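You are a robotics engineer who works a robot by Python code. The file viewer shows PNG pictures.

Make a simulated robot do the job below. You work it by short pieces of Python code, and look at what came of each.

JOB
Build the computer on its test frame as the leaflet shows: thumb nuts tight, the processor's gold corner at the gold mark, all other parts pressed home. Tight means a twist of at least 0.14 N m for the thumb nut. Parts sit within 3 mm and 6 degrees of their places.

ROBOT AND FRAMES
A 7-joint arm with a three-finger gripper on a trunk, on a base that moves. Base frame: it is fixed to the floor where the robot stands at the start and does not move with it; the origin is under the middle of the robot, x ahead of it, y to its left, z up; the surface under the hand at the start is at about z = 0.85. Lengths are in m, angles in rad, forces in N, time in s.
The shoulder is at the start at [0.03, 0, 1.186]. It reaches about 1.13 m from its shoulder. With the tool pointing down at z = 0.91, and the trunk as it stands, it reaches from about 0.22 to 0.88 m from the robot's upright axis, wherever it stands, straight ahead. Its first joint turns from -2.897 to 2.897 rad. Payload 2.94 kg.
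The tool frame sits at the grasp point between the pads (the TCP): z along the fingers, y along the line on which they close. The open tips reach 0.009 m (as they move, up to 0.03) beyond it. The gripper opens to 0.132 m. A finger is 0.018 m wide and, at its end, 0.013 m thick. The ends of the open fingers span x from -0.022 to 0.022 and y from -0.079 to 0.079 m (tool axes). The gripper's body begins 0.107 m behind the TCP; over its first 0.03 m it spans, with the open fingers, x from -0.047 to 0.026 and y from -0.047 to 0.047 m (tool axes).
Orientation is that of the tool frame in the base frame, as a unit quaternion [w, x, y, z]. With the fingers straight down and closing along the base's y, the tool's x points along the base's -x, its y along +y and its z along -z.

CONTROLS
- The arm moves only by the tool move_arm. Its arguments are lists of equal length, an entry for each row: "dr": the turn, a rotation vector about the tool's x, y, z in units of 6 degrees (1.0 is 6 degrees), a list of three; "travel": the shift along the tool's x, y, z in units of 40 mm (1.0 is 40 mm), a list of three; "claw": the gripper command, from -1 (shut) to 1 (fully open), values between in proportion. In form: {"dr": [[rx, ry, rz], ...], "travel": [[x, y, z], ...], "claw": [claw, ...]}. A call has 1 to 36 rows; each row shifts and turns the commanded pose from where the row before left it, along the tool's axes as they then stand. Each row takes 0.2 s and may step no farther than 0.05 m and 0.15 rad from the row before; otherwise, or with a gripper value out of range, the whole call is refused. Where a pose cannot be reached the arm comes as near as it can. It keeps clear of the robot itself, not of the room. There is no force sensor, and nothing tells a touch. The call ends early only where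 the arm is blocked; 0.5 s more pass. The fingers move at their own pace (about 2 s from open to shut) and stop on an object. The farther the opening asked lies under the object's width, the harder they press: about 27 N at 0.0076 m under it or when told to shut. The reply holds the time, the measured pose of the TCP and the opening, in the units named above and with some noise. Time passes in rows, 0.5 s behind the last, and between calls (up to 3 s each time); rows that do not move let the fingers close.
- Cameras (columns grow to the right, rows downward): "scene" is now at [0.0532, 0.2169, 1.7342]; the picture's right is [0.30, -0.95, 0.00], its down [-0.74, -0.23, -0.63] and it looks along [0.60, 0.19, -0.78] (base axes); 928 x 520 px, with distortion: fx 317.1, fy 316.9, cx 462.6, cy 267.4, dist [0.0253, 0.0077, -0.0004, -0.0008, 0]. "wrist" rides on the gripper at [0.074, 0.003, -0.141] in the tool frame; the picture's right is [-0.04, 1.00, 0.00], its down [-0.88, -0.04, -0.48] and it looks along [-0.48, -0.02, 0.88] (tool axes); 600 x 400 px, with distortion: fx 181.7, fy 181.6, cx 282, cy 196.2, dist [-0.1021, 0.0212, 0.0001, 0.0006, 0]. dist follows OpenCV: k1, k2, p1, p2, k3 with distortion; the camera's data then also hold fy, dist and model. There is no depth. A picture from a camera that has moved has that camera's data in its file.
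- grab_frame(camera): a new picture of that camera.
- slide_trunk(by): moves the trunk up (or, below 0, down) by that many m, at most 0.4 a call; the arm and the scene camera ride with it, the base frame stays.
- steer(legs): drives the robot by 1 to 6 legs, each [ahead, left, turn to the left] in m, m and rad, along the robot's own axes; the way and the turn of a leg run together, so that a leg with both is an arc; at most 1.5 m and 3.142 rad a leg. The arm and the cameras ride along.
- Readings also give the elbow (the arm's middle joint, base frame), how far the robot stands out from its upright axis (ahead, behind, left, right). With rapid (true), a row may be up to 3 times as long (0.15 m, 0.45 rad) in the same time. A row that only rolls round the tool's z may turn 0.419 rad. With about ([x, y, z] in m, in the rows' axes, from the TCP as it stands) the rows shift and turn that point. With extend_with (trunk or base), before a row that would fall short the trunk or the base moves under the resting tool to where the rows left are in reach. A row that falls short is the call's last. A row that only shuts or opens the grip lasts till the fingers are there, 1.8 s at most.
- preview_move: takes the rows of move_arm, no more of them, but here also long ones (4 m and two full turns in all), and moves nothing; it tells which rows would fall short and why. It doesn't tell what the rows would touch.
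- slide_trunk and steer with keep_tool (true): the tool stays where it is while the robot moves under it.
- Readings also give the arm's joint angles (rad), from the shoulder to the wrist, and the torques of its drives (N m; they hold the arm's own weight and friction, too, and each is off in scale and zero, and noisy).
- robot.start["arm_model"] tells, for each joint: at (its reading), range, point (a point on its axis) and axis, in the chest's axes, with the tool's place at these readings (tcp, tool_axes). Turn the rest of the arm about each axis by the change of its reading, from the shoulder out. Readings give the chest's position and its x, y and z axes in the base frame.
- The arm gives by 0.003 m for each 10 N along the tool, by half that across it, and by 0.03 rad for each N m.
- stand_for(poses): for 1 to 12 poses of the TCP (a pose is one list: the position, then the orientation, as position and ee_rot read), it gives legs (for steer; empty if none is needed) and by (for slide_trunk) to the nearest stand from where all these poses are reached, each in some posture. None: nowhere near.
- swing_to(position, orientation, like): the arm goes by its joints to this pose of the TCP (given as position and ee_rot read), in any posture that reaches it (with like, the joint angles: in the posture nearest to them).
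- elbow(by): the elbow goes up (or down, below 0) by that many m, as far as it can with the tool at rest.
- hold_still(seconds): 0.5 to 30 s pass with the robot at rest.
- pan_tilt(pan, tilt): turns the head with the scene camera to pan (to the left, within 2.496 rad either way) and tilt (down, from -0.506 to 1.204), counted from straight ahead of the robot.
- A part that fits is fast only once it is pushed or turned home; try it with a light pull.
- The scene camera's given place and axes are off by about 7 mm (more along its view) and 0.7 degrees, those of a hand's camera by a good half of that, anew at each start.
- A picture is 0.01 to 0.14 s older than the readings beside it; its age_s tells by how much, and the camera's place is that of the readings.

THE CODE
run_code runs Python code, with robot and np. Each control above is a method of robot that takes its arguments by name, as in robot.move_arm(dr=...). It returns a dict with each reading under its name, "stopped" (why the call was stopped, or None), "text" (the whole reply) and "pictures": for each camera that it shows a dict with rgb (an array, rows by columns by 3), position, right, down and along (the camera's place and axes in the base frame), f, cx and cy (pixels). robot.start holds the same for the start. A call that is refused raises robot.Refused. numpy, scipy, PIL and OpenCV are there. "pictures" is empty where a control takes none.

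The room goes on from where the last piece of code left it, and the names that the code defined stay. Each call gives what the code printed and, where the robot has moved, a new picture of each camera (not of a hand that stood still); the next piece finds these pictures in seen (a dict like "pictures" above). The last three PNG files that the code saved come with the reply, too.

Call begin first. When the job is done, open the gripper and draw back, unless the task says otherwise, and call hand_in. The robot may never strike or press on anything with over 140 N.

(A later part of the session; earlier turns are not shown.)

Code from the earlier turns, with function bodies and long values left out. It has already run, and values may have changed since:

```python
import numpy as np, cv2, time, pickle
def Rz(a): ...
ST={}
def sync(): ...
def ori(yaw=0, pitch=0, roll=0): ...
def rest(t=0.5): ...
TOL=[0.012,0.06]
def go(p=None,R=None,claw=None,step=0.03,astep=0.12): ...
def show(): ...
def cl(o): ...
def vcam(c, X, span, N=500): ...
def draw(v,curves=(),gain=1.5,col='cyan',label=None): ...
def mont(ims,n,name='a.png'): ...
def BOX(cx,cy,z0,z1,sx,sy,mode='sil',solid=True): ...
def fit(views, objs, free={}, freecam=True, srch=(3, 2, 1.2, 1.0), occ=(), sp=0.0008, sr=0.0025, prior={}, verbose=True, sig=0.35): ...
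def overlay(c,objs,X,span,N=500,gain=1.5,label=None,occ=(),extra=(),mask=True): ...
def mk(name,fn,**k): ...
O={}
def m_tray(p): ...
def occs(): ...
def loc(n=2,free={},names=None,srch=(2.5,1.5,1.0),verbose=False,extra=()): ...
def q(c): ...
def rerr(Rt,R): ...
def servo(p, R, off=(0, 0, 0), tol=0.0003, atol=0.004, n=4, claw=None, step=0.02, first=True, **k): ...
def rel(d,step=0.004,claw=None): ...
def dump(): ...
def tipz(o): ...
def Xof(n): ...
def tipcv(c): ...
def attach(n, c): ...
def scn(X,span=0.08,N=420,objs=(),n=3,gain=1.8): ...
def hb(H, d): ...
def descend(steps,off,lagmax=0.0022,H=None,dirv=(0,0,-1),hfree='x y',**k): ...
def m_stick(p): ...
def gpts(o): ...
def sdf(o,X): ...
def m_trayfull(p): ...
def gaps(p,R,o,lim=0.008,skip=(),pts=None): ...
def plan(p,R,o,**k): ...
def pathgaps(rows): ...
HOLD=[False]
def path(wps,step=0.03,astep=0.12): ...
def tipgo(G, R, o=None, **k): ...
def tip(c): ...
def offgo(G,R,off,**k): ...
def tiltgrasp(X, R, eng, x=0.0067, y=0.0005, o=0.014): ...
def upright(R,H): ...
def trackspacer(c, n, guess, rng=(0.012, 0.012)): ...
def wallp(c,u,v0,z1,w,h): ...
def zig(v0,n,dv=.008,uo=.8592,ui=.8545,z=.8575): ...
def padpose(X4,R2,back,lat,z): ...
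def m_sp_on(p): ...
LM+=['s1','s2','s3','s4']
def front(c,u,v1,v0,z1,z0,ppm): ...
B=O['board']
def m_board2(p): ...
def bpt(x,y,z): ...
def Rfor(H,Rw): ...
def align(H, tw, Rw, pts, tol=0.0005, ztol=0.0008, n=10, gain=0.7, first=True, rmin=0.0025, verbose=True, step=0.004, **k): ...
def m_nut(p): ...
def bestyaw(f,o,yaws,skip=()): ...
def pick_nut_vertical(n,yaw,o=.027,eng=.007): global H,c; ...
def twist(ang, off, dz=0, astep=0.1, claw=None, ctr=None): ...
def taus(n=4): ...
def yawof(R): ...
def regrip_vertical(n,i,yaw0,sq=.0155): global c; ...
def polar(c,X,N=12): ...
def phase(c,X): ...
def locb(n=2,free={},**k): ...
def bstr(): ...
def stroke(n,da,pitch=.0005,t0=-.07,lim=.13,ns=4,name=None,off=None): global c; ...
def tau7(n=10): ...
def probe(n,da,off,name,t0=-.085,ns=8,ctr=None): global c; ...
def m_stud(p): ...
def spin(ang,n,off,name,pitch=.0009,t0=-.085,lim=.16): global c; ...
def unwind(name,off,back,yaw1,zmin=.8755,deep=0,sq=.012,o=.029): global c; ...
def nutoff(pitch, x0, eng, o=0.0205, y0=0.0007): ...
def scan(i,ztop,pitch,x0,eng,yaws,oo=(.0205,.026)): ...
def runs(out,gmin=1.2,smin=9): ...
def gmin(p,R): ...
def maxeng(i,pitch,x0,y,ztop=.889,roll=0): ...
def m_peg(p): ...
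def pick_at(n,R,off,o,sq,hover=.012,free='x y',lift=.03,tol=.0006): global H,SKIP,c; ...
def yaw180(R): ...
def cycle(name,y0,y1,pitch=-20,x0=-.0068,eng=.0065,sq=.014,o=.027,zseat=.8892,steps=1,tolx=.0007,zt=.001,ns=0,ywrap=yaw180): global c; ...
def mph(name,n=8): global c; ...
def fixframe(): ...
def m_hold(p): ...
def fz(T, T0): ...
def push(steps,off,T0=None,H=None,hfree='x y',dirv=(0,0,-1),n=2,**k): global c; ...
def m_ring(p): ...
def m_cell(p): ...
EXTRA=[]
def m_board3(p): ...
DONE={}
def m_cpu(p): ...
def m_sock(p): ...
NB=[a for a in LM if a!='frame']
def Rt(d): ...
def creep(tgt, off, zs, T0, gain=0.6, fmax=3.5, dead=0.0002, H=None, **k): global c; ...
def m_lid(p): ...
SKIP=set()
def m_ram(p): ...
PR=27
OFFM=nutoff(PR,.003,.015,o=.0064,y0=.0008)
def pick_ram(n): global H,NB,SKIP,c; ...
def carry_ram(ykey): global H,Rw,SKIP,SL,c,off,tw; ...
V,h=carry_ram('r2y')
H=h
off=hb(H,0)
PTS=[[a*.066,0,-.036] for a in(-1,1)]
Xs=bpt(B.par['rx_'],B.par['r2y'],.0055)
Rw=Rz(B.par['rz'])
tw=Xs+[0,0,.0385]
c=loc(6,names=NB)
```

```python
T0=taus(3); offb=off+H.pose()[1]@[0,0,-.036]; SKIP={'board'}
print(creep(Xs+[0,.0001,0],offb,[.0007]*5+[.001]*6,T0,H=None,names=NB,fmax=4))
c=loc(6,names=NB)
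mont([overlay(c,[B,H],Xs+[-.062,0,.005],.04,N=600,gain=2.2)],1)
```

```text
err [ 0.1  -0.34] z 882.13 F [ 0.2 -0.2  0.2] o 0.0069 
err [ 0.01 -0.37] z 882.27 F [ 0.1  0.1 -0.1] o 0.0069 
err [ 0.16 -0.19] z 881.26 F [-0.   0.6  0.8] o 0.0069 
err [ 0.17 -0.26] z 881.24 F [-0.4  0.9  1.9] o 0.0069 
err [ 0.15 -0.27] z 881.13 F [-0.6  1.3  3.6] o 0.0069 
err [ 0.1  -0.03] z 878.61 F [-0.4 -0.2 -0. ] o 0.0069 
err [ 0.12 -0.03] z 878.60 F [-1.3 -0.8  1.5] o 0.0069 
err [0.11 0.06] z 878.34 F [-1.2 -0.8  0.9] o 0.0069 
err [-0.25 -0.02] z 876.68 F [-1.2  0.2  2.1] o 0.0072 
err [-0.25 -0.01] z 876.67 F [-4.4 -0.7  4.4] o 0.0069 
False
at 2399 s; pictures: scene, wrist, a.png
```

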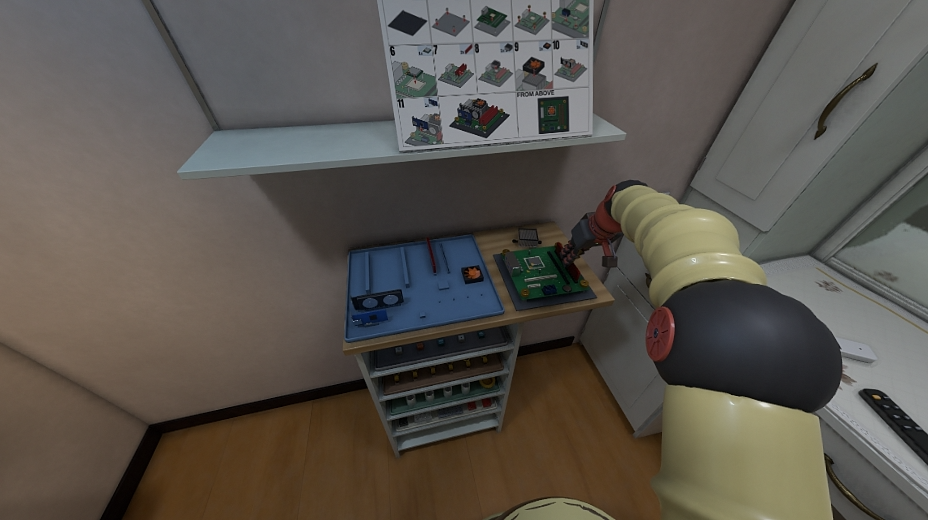

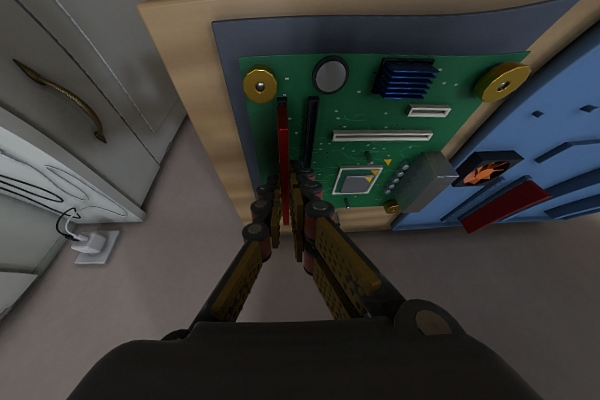

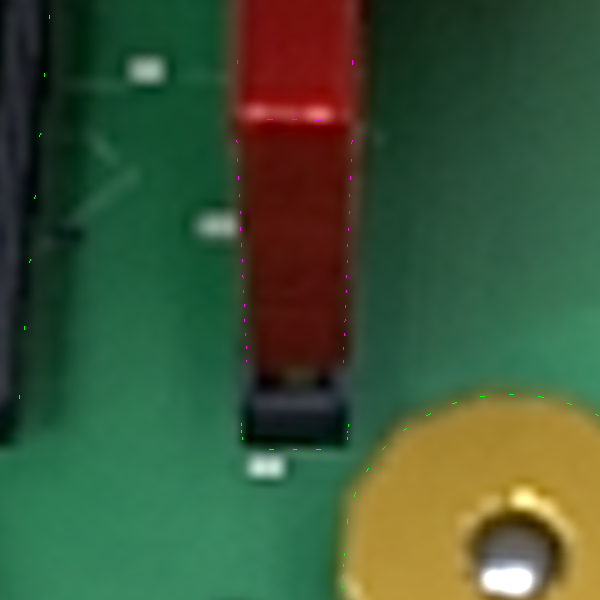

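```python
TOL[0]=.03
c=push([.0015]*10,offb,T0,H,hfree='x y',names=NB)
c=loc(6,names=NB)
mont([overlay(c,[B,H],Xs+[-.062,0,.005],.04,N=600,gain=2.2)],1)
```

```text
cmd 1.5 [ 626.09 -376.96  876.69] F [-4.8 -0.4  7.8] o 0.0069 [ 0.02 -0.14]
cmd 3.0 [ 626.1  -376.97  876.66] F [-5.5 -0.2 10. ] o 0.0071 [ 0.01 -0.17]
cmd 4.5 [ 626.11 -377.    876.66] F [-3.4  1.  12.6] o 0.0071 [ 0.01 -0.11]
cmd 6.0 [ 626.1  -377.05  876.7 ] F [-7.3  0.4 14.6] o 0.0071 [ 0.04 -0.27]
cmd 7.5 [ 626.13 -377.07  876.71] F [-4.6 -0.5 15.1] o 0.0071 [ 0.   -0.17]
cmd 9.0 [ 626.21 -377.1   876.64] F [-5.5 -0.3 17.7] o 0.0071 [-0.1  -0.28]
cmd 10.5 [ 626.25 -377.14  876.64] F [-8.   0.4 20.2] o 0.0071 [-0.4  -0.15]
cmd 12.0 [ 626.36 -377.15  876.61] F [-6.1  0.1 21.9] o 0.0071 [-0.51 -0.18]
cmd 13.5 [ 626.39 -377.18  876.61] F [-6.5 -0.2 22.9] o 0.0071 [-0.53 -0.22]
cmd 15.0 [ 626.49 -377.17  876.54] F [-5.7  0.2 24.1] o 0.0071 [-0.56 -0.18]
at 2403 s; pictures: scene, wrist, a.png
```

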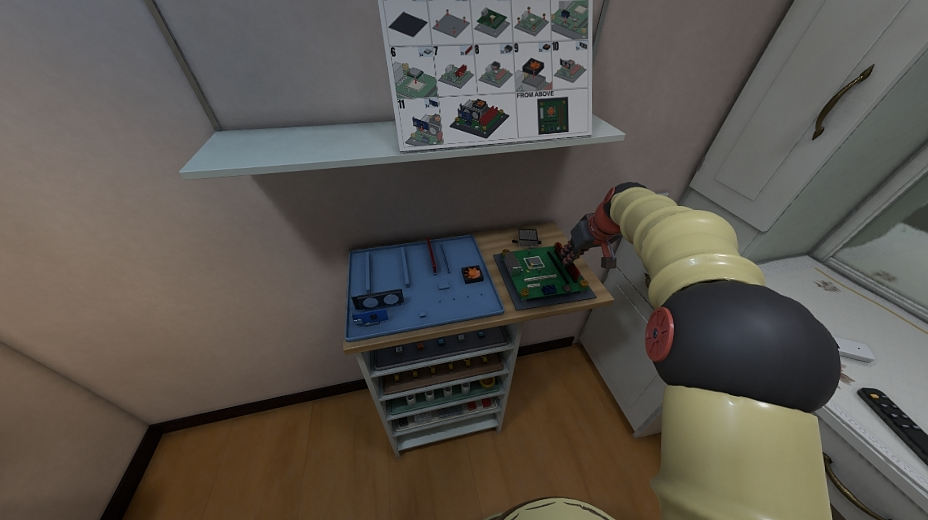

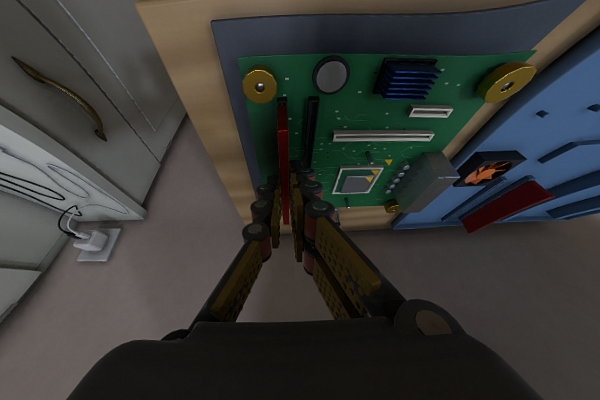

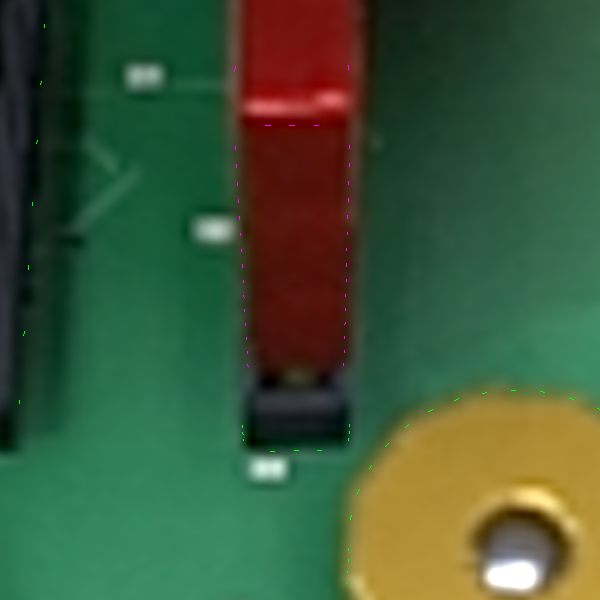

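```python
c=push([-.004,-.004,-.004,-.003,-.002,-.001,-.001,-.001,-.001],offb,T0,H,hfree='x y',names=NB)
```

```text
cmd -4.0 [ 626.58 -377.15  876.5 ] F [-5.1  1.7 20.1] o 0.0071 [-0.59 -0.35]
cmd -8.0 [ 626.62 -377.13  876.45] F [-4.3  0.6 13.8] o 0.0071 [-0.64 -0.17]
cmd -12.0 [ 626.57 -377.14  876.48] F [-2.6  0.3  7.6] o 0.0071 [-0.66 -0.15]
cmd -15.0 [ 626.5  -377.13  876.54] F [-1.9 -1.5  3.7] o 0.0068 [-0.59 -0.42]
cmd -17.0 [ 626.45 -377.09  876.54] F [-1.  -0.1  0.7] o 0.0068 [-0.55 -0.27]
cmd -18.0 [ 626.44 -377.08  876.56] F [ 0.8  0.8 -2.1] o 0.0068 [-0.56 -0.25]
cmd -19.0 [ 626.41 -377.06  876.59] F [-0.3 -2.  -4.6] o 0.0068 [-0.52 -0.32]
cmd -20.0 [ 626.38 -377.05  876.53] F [-1.2 -1.8 -6.6] o 0.0068 [-0.52 -0.36]
cmd -21.0 [ 626.29 -377.07  876.61] F [-1.1  0.9 -9.1] o 0.0068 [-0.49 -0.4 ]
at 2407 s; pictures: scene, wrist
```

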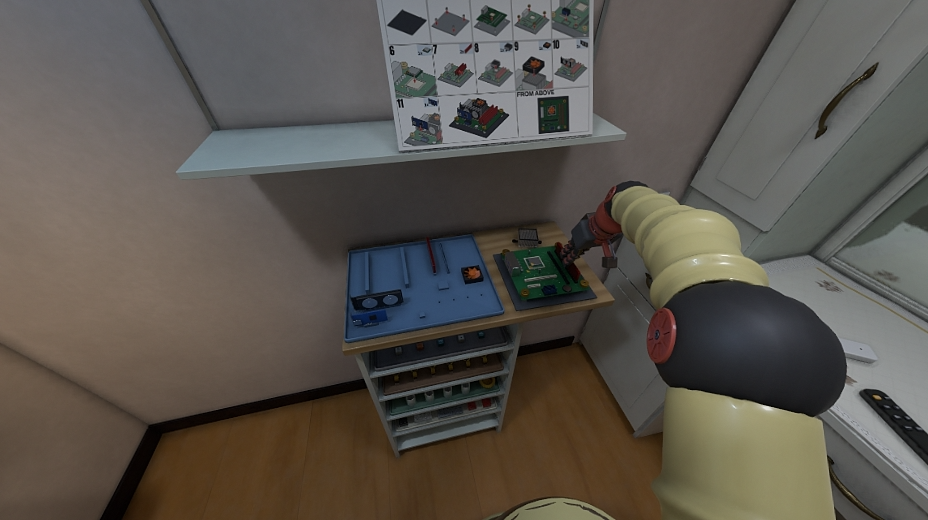

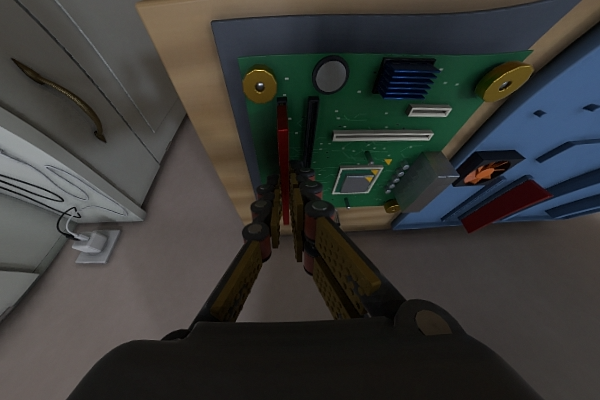

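```python
c=push([.004,.004,.004,-.004,-.0035],offb,T0,None,names=NB)
def release_up(o,d1=.004,up=.035,back=0):
    global SKIP,c
    go(claw=cl(o)); HOLD[0]=False; rest(.5)
    rel([0,0,d1],step=.002); rel([-back,0,up],step=.004); TOL[0]=.012; SKIP=set(); sync(); c=locb(3); ST['bp']=ST['cp']-c['p']; ST['ba']=rerr(ST['cR'],c['R'])
release_up(.016,up=.03)
DONE['ram2']=O.pop('ram2'); EXTRA.append(BOX(B.par['rx_'],B.par['r2y'],.006,.0373,.132,.0064,'silnobot')); c=locb(4); print(q(c),bstr())
im=overlay(c,[B],bpt(0,-.06,.02),.16,N=600,gain=2)
tipgo([.62,-.35,.96],ori(0,PR)); tipgo([.62,-.03,.95],ori(0,PR))
pick_ram('ram1')
c=loc(6,names=NB); h=H.copy(); fit([c],[h],{h.name:'x y'},freecam=False,srch=(2,1.2,1))
mont([im,overlay(c,[H],H.wpose(c)[0]+[-.05,0,-.02],.09,N=600,gain=2,extra=tipcv(c))],2)
```

```text
cmd 4.0 [ 626.25 -377.04  876.6 ] F [-1.3  1.6 -7.3] o 0.0068 
cmd 8.0 [ 626.25 -377.04  876.56] F [-4.2  2.2 -0. ] o 0.0068 
cmd 12.0 [ 626.29 -377.06  876.56] F [-5.9  2.7  8.6] o 0.0068 
cmd 8.0 [ 626.3  -377.08  876.54] F [-5.3  1.9  2.6] o 0.0068 
cmd 4.5 [ 626.31 -377.06  876.54] F [-3.4  1.8 -2.3] o 0.0068 
fan:158/0.10 ram1:92/0.19 board:754/0.18 B 626.5 -308.6 -0.29
gaps {} shelf 0.031 q [-0.19  0.05  1.01  0.83 -0.1   0.79  0.22]
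gaps {} shelf 0.023 q [-0.19  0.05  1.    0.82 -0.1   0.81  0.22]
gaps {} shelf 0.031 q [-0.2  -0.02  1.02  0.88 -0.11  0.81  0.23]
  servo [-1.64 -3.14  0.45] [-0.9 -4.5  6.3] sd [0.18 0.08 0.23]
  servo [ 1.4   0.32 -0.57] [-0.5 -2.9  5.9] sd [0.18 0.08 0.22]
  servo [-0.95  0.08  0.11] [-1.  -4.1  6.2] sd [0.18 0.08 0.23]
ram1 y=-9.69(0.13) n 84 med 0.12
  servo [ 0.12  1.08 -0.62] [ 2.7  1.  -1.9] sd [0.14 0.12 0.27]
ram1 y=-9.70(0.13) n 84 med 0.16
  servo [ 0.06 -0.21 -0.76] [ 2.3  1.9 -2.8] sd [0.14 0.12 0.26]
  servo [ 0.32  0.84 -0.07] [-4.8  2.5 -2.4] sd [0.13 0.06 0.23]
  servo [ 0.31 -0.34  1.06] [-3.3  2.5 -2.8] sd [0.13 0.06 0.23]
  servo [ 0.81  0.52 -0.57] [-5.8  3.7 -3.7] sd [0.13 0.06 0.24]
  servo [-0.4  -0.82 -0.01] [ 5.2 -1.8  6.7] sd [0.13 0.06 0.23]
  servo [-1.09  0.66 -0.5 ] [-2.6  0.5 -3. ] sd [0.13 0.06 0.23]
p [ 0.7463 -0.0121  0.9032] err mm [2.7 0.4 3.2] rot [ 0.003  0.001 -0.002] open 0.0141 q [-0.19  0.04  1.    0.85 -0.09  0.79  0.21] clr 0.029
ram1_h x=-2.88 y=0.81 z=14.77 rx=0.00d ry=0.00d rz=0.00d h=30.00 sx=132.16 sy=6.53 th=6.00 tx=130.00 ty=2.00 0.0068 [-0.0965 -0.0739 -0.3559]
ram1_h x=-2.61(0.23) y=0.90(0.07) n 57 med 0.16
[-0.43 -0.11  1.21] [ 0.7  1.2 -1.3]
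[-0.46 -0.29  4.26] [-0.1  0.9 -0.4]
[ 0.34 -0.39  6.45] [ 1.3  0.3 -1.9]
[ 0.15 -0.13  9.43] [ 0.2  0.1 -0.3]
p [ 0.7466 -0.0112  0.9131] err mm [3.  1.3 3.1] rot [ 0.005  0.002 -0.002] open 0.0068 q [-0.19  0.04  0.98  0.85 -0.09  0.8   0.21] clr 0.020
ram1_h x=-2.63(0.23) y=0.90(0.07) n 57 med 0.15
at 2432 s; pictures: scene, wrist, a.png
```

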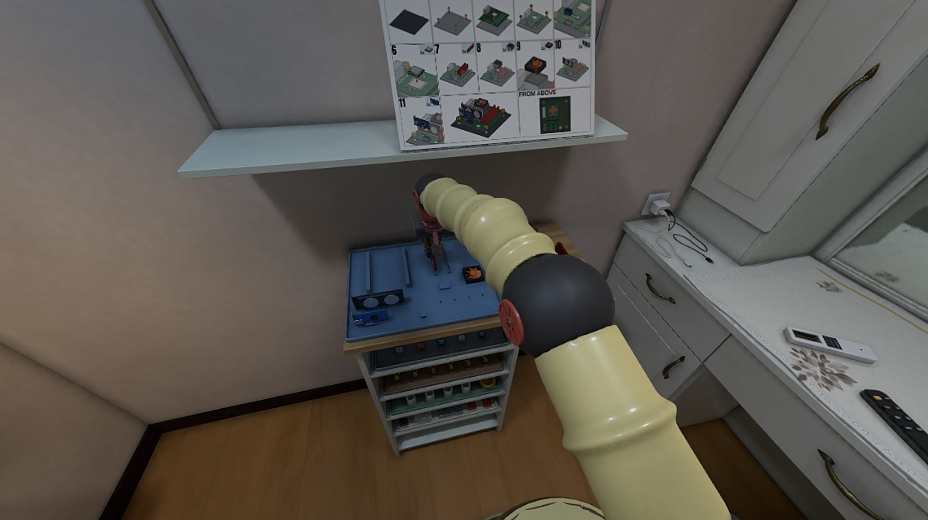

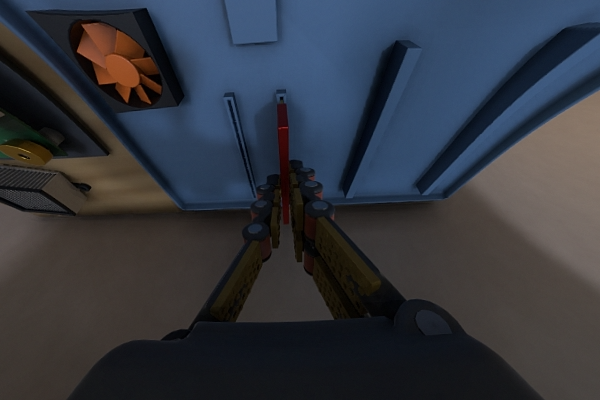

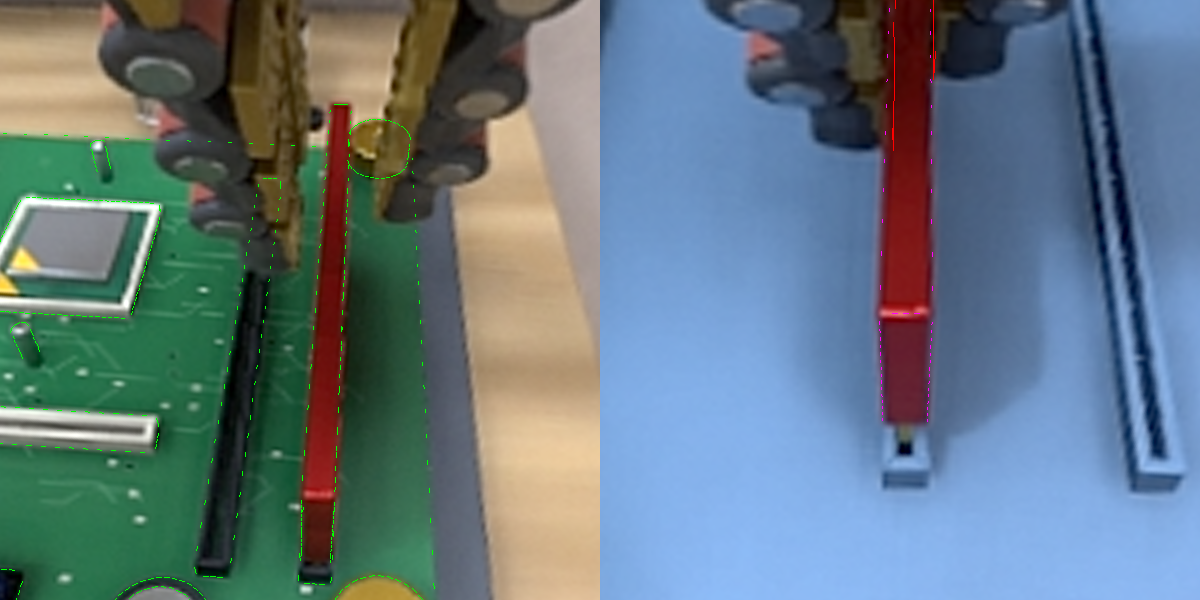

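```python
rel([0,0,.003]); c=loc(2,names=NB)
SKIP=set(); off=hb(H,0); X=H.wpose(c)[0]; R=Rfor(H,Rz(np.radians(1.1)))
offgo(X+[-.03,0,.012],R,off,step=.01); offgo([.64,X[1],.962],R,off,step=.02)
Rw=Rz(B.par['rz']); R=Rfor(H,Rw); Xs=bpt(B.par['rx_'],B.par['r1y'],.0055)
offgo([.63,Xs[1]+.01,.962],R,off,step=.025); c=locb(3); ST['bp']=ST['cp']-c['p']; ST['ba']=rerr(ST['cR'],c['R'])
V=[]
for d in ([0.0,.014,.064],[.02,.006,.06],[0,0,.055]):
    offgo(Xs+np.array(d),R,off,step=.01); V.append(locb(5))
h=H.copy(); fit(V,[h],{h.name:'x y rx rz'},freecam=False,srch=(2,1.2,1),prior={(h.name,'rx'):.01,(h.name,'rz'):.01}); H=h; off=hb(H,0)
Xs=bpt(B.par['rx_'],B.par['r1y'],.0055); Rw=Rz(B.par['rz']); tw=Xs+[0,0,.0385]; print(bstr())
R=Rfor(H,Rw)
for o in (.007,.010,.012): print(o,gaps(Xs+[0,0,.0318]-R@off,R,o))
c=align(H,tw,Rw,PTS,tol=.00045,ztol=.0009,n=10,names=NB,rmin=.002)
c=loc(6,names=NB)
mont([overlay(c,[B,H],Xs+[-.062,0,.005],.04,N=600,gain=2.2),overlay(c,[B,H],Xs+[0,0,.02],.14,N=600,gain=2.2)],2)
```

```text
ram1_h x=-2.61(0.14) y=0.79(0.09) rx=0.28(0.25)d rz=-0.10(0.11)d n 168 med 0.18
B 626.7 -308.6 -0.14
0.007 {'board': 2.6}
0.01 {'board': 1.1}
0.012 {'board': 0.1}
  align [-0.84 -2.62  0.25] [-2.5  0.8  1.1] max xy 2.82 z 0.30
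  align [ 0.18 -0.07  0.42] [-2.3  0.1  1. ] max xy 0.23 z 0.42
at 2444 s; pictures: scene, wrist, a.png
```

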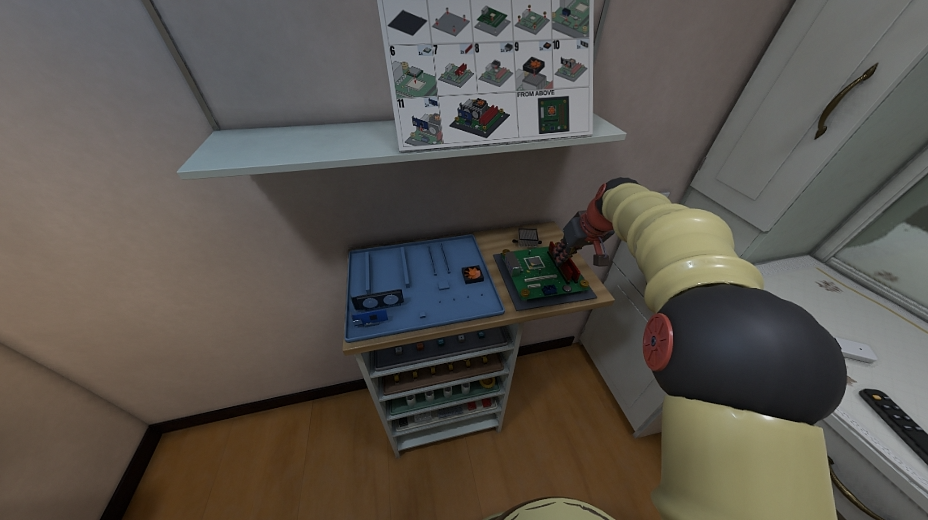

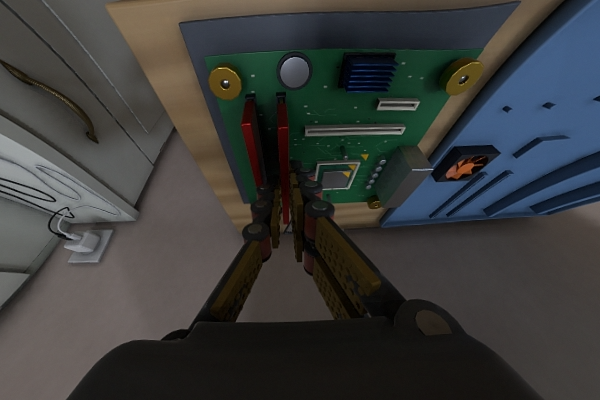

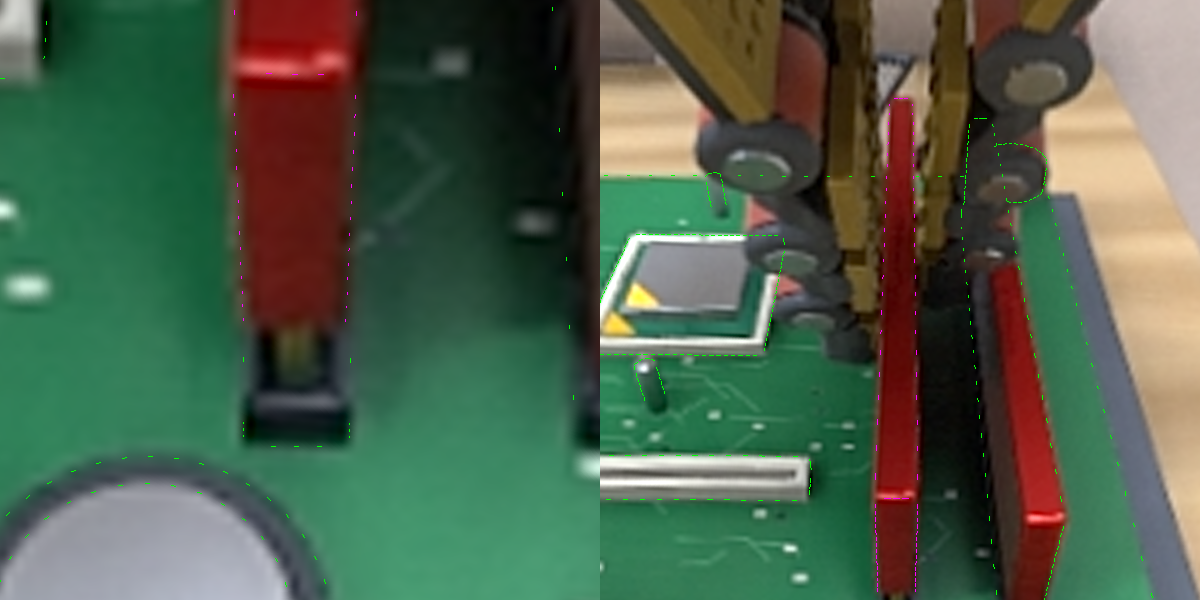

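```python
T0=taus(3); offb=off+H.pose()[1]@[0,0,-.036]; SKIP={'board'}
print(creep(Xs+[.0002,-.00015,0],offb,[.0005]*2+[.0007]*4+[.001]*6,T0,H=None,names=NB,fmax=4.5))
c=loc(6,names=NB)
mont([overlay(c,[B,H],Xs+[-.062,0,.005],.04,N=600,gain=2.2)],1)
```

```text
err [-0.16 -0.02] z 881.94 F [0.3 0.2 0.1] o 0.0068 
err [-0.15 -0.35] z 881.47 F [-0.2 -0.1  0.1] o 0.0068 
err [ 0.02 -0.49] z 881.58 F [-2.   0.4  2.9] o 0.0068 
err [-0.01 -0.43] z 881.52 F [-0.8 -0.9  1.6] o 0.0068 
err [-0.03 -0.08] z 881.20 F [-1.9 -1.8  3.7] o 0.0068 
err [-0.16  0.07] z 880.97 F [-1.4 -1.5  3.6] o 0.0068 
err [-0.16  0.09] z 880.91 F [-2.3 -1.7  5.5] o 0.0068 
False
at 2449 s; pictures: scene, wrist, a.png
```

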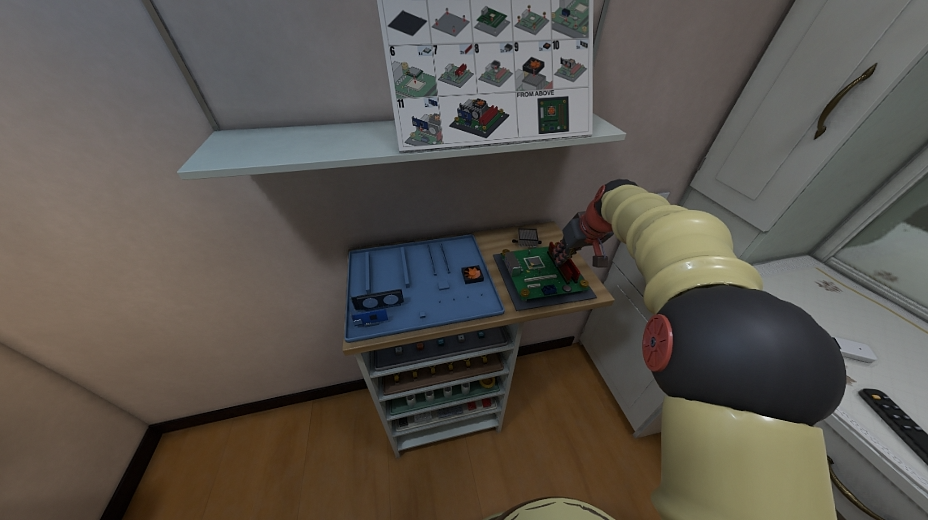

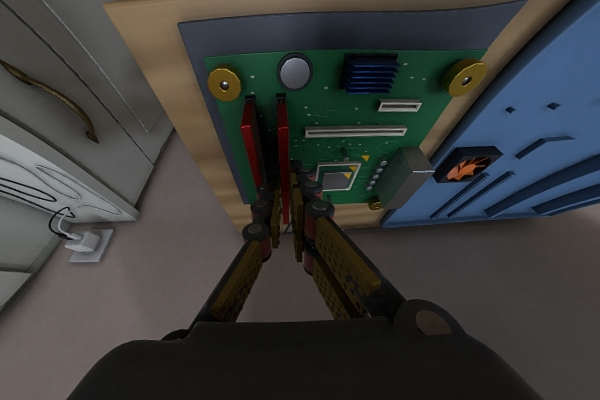

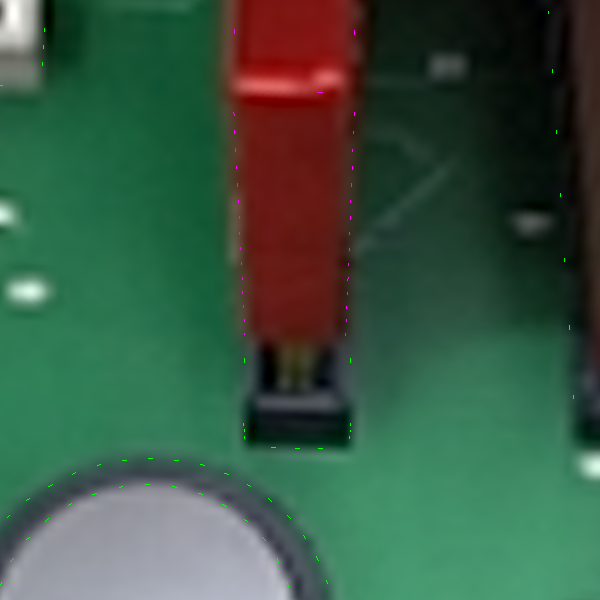

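```python
def state(c,Rw):
    t,Rb=H.wpose(c); return np.round((c['p']+c['R']@offb-Xs)*1000,2), np.round(rerr(Rb,Rw)*1000,1)
print(state(c,Rw))
rel([0,0,.001])
for d in ([.0008,0],[0,-.0007],[-.0006,0],[0,.0012],[.0008,0]):
    rel([d[0],d[1],0]); T=ST['tau'].copy(); c=loc(3,names=NB); s=state(c,Rw); print(d,s,np.round(fz(T,T0),1))
    if s[0][2]<-1.5: break
```

```text
(array([ 0.04, -0.06,  0.11]), array([-1.1, -6.9, -2.5]))
[0.0008, 0] (array([-0.45, -0.09, -3.66]), array([ 0. ,  1. , -0.6])) [-3.6 -2.  -1.4]
at 2449 s; pictures: scene, wrist
```

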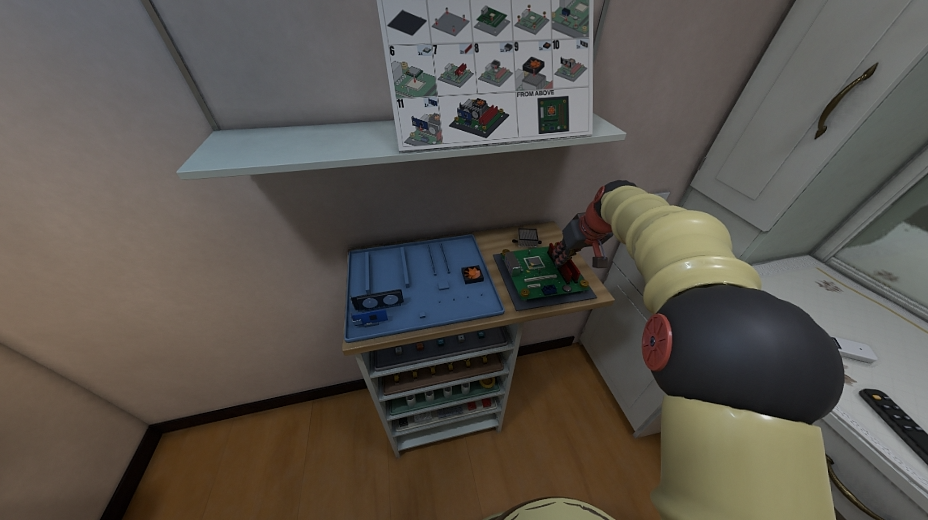

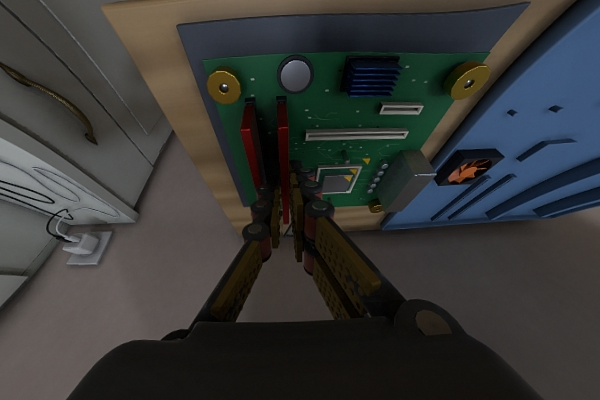

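```python
TOL[0]=.03; rel([-.0008,0,0])
c=push([.001,.001]+[.002]*7,offb,T0,H,hfree='x y',names=NB)
c=push([-.004,-.004,-.004,-.002,-.002,-.001,-.001],offb,T0,H,hfree='x y',names=NB)
```

```text
cmd 1.0 [ 626.26 -353.77  877.17] F [-1.8 -2.5 -0.7] o 0.0068 [-0.05 -0.05]
cmd 2.0 [ 626.3  -353.76  877.12] F [-1.  -0.3  0.3] o 0.0068 [-0.05 -0.06]
cmd 4.0 [ 626.27 -353.77  877.16] F [-3.   0.9  3.2] o 0.0068 [-0.04 -0.02]
cmd 6.0 [ 626.27 -353.77  877.18] F [-2.4  0.6  6.1] o 0.0068 [-0.07 -0.03]
cmd 8.0 [ 626.32 -353.78  877.11] F [-4.1 -1.1 10.3] o 0.0068 [-0.04 -0.09]
cmd 10.0 [ 626.33 -353.79  877.1 ] F [-4.3  1.2 12.8] o 0.0068 [ 0.01 -0.05]
cmd 12.0 [ 626.43 -353.84  877.04] F [-4.2 -0.6 14.9] o 0.0068 [-0.11 -0.1 ]
cmd 14.0 [ 626.53 -353.86  876.97] F [-5.5 -0.9 18.4] o 0.0068 [-0.36 -0.09]
cmd 16.0 [ 626.69 -353.88  876.89] F [-8.9 -0.3 23. ] o 0.0068 [-0.43 -0.11]
cmd -4.0 [ 626.71 -353.87  876.88] F [-7.5 -0.8 16. ] o 0.0068 [-0.45 -0.12]
cmd -8.0 [ 626.69 -353.86  876.89] F [-5.1 -1.3 10.3] o 0.0068 [-0.44 -0.11]
cmd -12.0 [ 626.62 -353.79  876.87] F [-5.3 -0.9  3.7] o 0.0068 [-0.37 -0.07]
cmd -14.0 [ 626.59 -353.76  876.88] F [-4.5 -1.3  0.5] o 0.0068 [-0.33 -0.06]
cmd -16.0 [ 626.49 -353.75  876.95] F [-4.3 -1.6 -2.3] o 0.0068 [-0.29 -0.02]
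cmd -17.0 [ 626.47 -353.74  876.94] F [-1.1 -1.7 -4.7] o 0.0068 [-0.16 -0.04]
cmd -18.0 [ 626.47 -353.74  876.94] F [-0.2 -2.2 -6.9] o 0.0068 [-0.09 -0.05]
at 2457 s; pictures: scene, wrist
```

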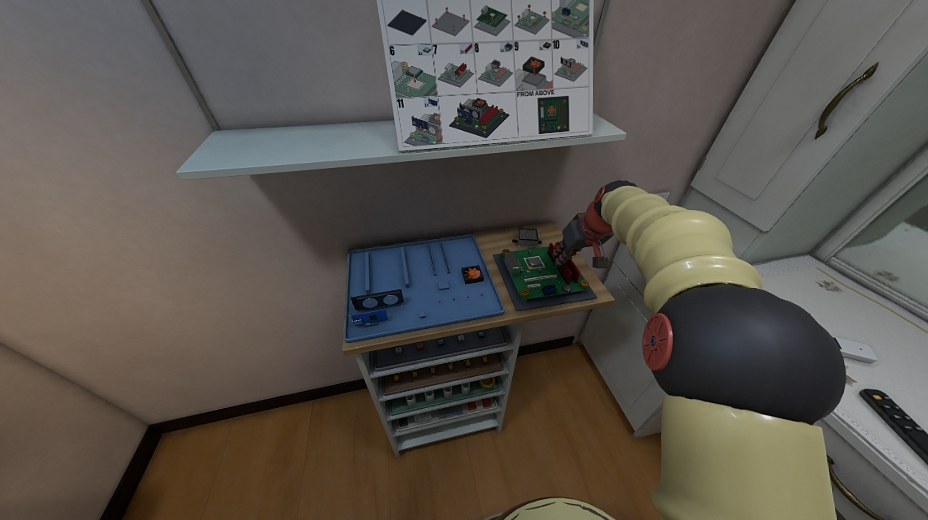

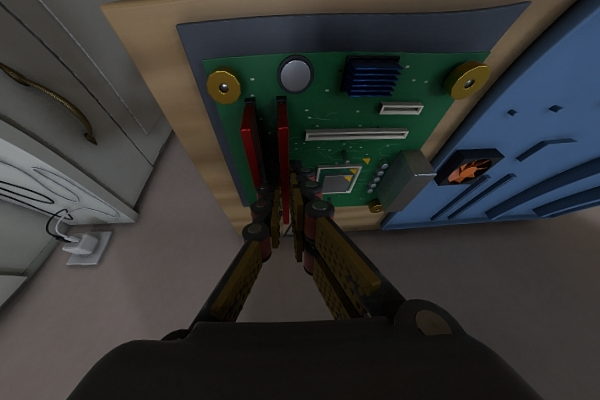

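```python
c=push([.004,.004,.004,-.003,-.003],offb,T0,None,names=NB)
release_up(.0103,d1=.006,up=.028)
DONE['ram1']=O.pop('ram1'); go(claw=cl(.08))
Xm=bpt(0,-.0566,.02); V=[]
tipgo(Xm+[-.03,0,.06],ori(0,PR)); V.append(locb(5))
tipgo(Xm+[-.04,.05,.06],ori(-60,28),astep=.14); V.append(locb(5))
tipgo(Xm+[-.04,-.04,.06],ori(55,28),astep=.14); V.append(locb(5))
def m_rtop(p): return [BOX(0,0,-.030,0,.132,.0064,'silnobot')]
RR=[mk(n,m_rtop,x=bpt(B.par['rx_'],B.par[k],0)[0]*1000,y=bpt(B.par['rx_'],B.par[k],0)[1]*1000,z=912.7,rz=np.degrees(B.par['rz'])) for n,k in (('r1','r1y'),('r2','r2y'))]; print(RR)
fit(V,RR,{'r1':'x y z rx ry rz','r2':'x y z rx ry rz'},freecam=False,srch=(1.5,1,.8),occ=[])
EXTRA.append(BOX(B.par['rx_'],B.par['r1y'],.006,.0373,.132,.0064,'silnobot'))
mont([overlay(v,RR,Xm,.17,N=600,gain=1.8) for v in V],3); dump()
```

```text
cmd 4.0 [ 626.45 -353.73  876.92] F [-2.   0.3 -2.9] o 0.0068 
cmd 8.0 [ 626.45 -353.74  876.92] F [-5.7 -1.2  6. ] o 0.0068 
cmd 12.0 [ 626.45 -353.78  876.93] F [-7.6  1.2 12.7] o 0.0068 
cmd 9.0 [ 626.45 -353.8   876.96] F [-7.  -0.5  8.3] o 0.0068 
cmd 6.0 [ 626.47 -353.78  876.93] F [-6.4  0.9  3.1] o 0.0068 
[r1 x=625.70 y=-353.30 z=912.70 rx=0.00d ry=0.00d rz=-0.34d, r2 x=625.56 y=-376.39 z=912.70 rx=0.00d ry=0.00d rz=-0.34d]
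r1 x=625.93(0.23) y=-353.90(0.13) z=913.00(0.18) rx=0.39(0.68)d ry=0.29(0.28)d rz=-0.03(0.11)d n 136 med 0.15
r2 x=625.27(0.23) y=-376.50(0.15) z=913.16(0.19) rx=-0.91(0.79)d ry=0.21(0.30)d rz=-0.09(0.13)d n 124 med 0.16
at 2474 s; pictures: scene, wrist, a.png
```

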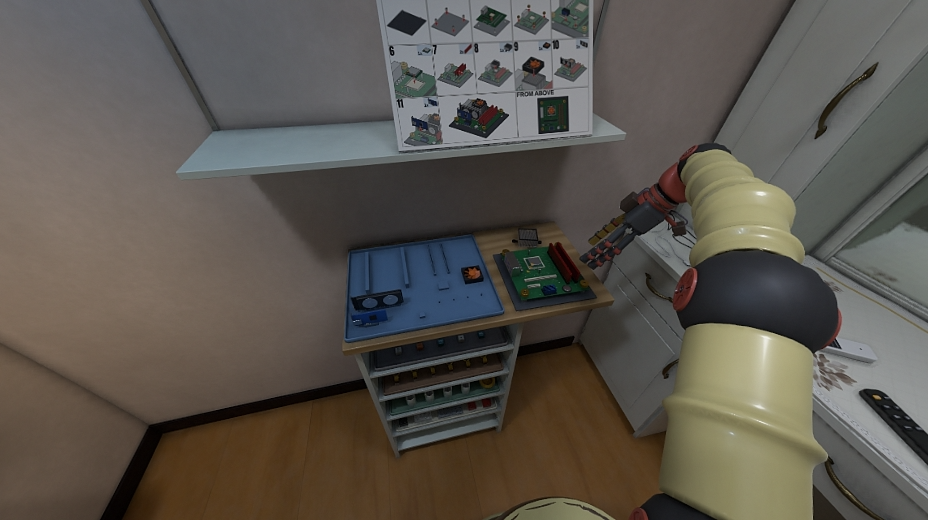

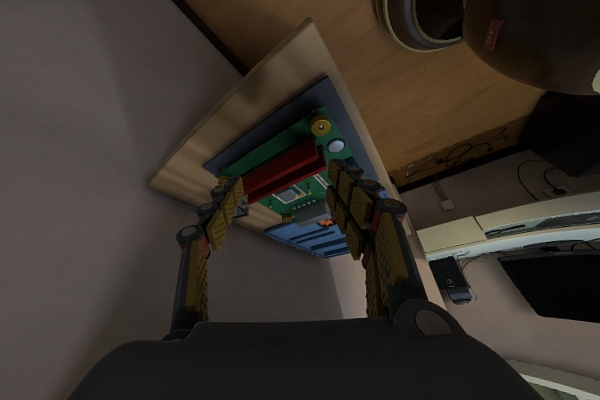

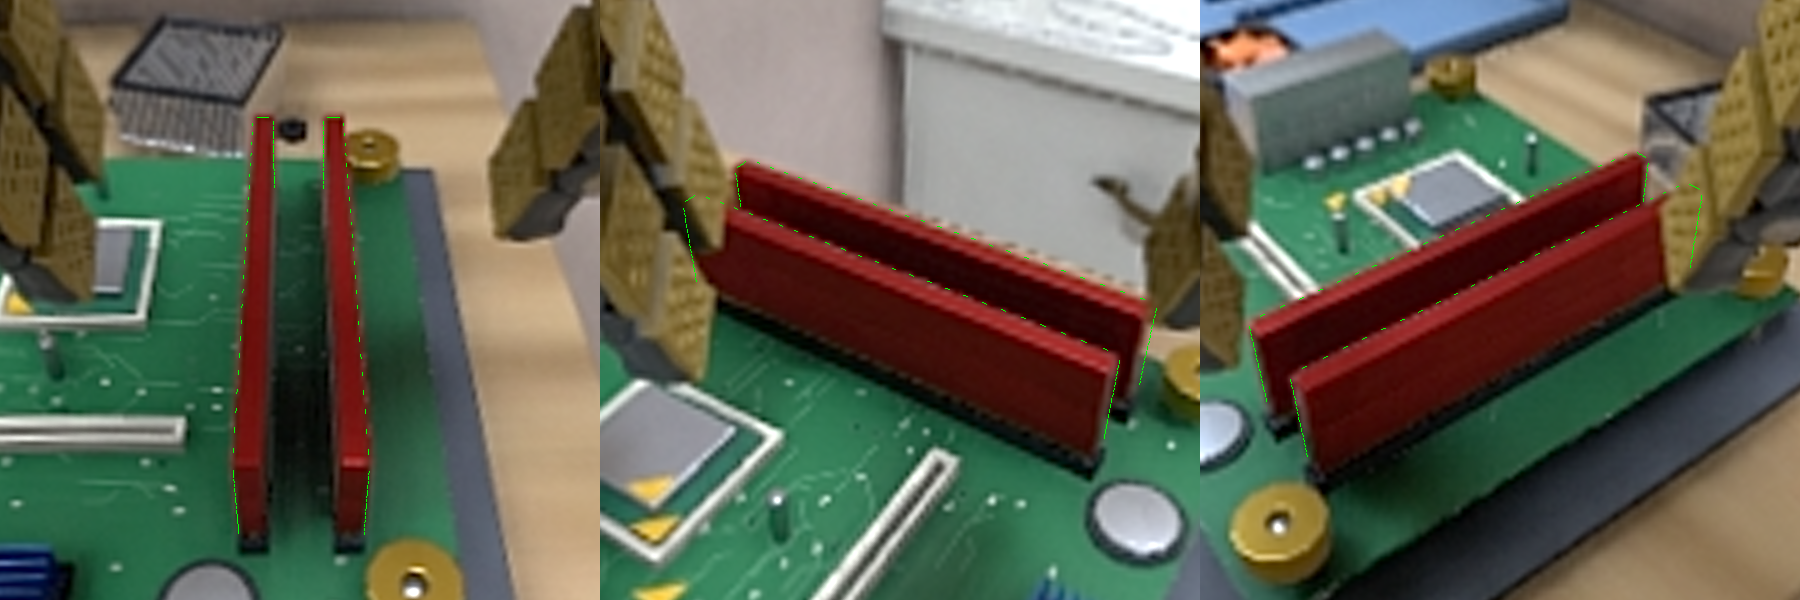

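```python
print(O['hs']); VH=[]; X=Xof('hs')
go(claw=cl(.10))
for y,p,d in ((45,35,[-.06,-.06,.06]),(0,35,[-.06,0,.055]),(-45,35,[-.05,.05,.06]),(-150,-33,[-.06,0,.06]),(-175,-33,[-.07,0,.06])):
    if y==-150: tipgo([.62,-.28,.96],ori(-90,0),astep=.14); tipgo([.62,-.30,.96],ori(y,p),astep=.14)
    tipgo(X+np.array(d),ori(y,p),astep=.14); VH.append(locb(6)); show()
mont([draw(vcam(v,X-[0,0,.015],.12,600),gain=1.9) for v in VH],3)
```

```text
hs x=786.00 y=-323.00 z=886.00 rx=0.00d ry=0.00d rz=-13.00d h=36.00 sx=56.00 sy=56.00
p [ 0.7194 -0.3917  0.963 ] err mm [ 2.3  0.6 -2.2] rot [0.001 0.004 0.004] open 0.0996 q [ 0.54  0.34  0.78  0.6   0.61  1.32 -1.46] clr 0.021
p [ 0.7118 -0.3226  0.9604] err mm [-1.5  0.4  0.2] rot [ 0.001 -0.005  0.005] open 0.0996 q [ 0.33 -0.1   1.    0.96  0.3   0.71 -0.51] clr 0.063
p [ 0.7272 -0.2631  0.9621] err mm [ 0.1  0.5 -3.1] rot [ 0.004 -0.003  0.003] open 0.0996 q [ 0.04 -0.01  0.96  0.89 -0.51  0.9   0.98] clr 0.010
Traceback (most recent call last):
  File "code213", line 4, in <module>
    if y==-150: tipgo([.62,-.28,.96],ori(-90,0),astep=.14); tipgo([.62,-.30,.96],ori(y,p),astep=.14)
                ~~~~~^^^^^^^^^^^^^^^^^^^^^^^^^^^^^^^^^^^^^
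RuntimeError: shelf clearance 0.001 at row 0 [ 0.7138 -0.2657  0.9675]
at 2483 s; pictures: scene, wrist
```

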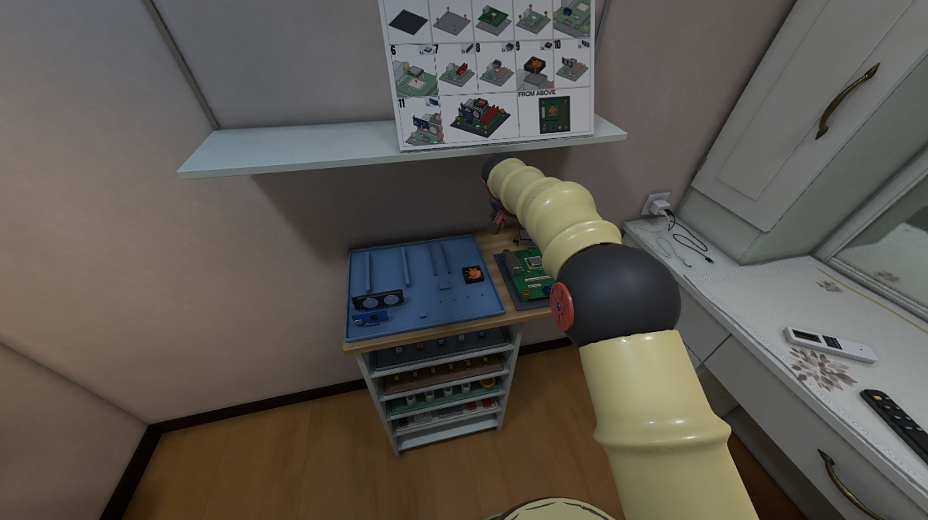

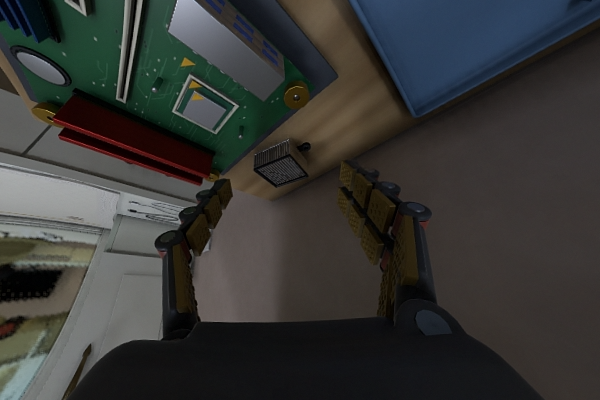

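```python
go(ST['cp']+[-.13,0,.01],step=.02); tipgo([.58,-.28,.96],ori(-90,0),astep=.14); tipgo([.60,-.30,.955],ori(-150,-33),astep=.14)
for y,p,d in ((-150,-33,[-.06,0,.055]),(-178,-33,[-.075,0,.055])):
    tipgo(X+np.array(d),ori(y,p),astep=.14); VH.append(locb(6)); show()
mont([draw(vcam(v,X-[0,0,.015],.12,600),gain=1.9) for v in VH],3)
```

```text
p [ 0.7154 -0.329   0.9565] err mm [-0.1  0.3 -4.2] rot [ 0.001 -0.     0.004] open 0.0996 q [0.43 0.1  0.88 0.83 0.55 1.04 1.97] clr 0.039
p [ 0.6999 -0.3241  0.96  ] err mm [ 1.  -0.7 -0.7] rot [ 0.005 -0.004  0.001] open 0.0996 q [ 0.34 -0.08  0.93  1.03  0.32  0.74  2.58] clr 0.038
at 2494 s; pictures: scene, wrist, a.png
```

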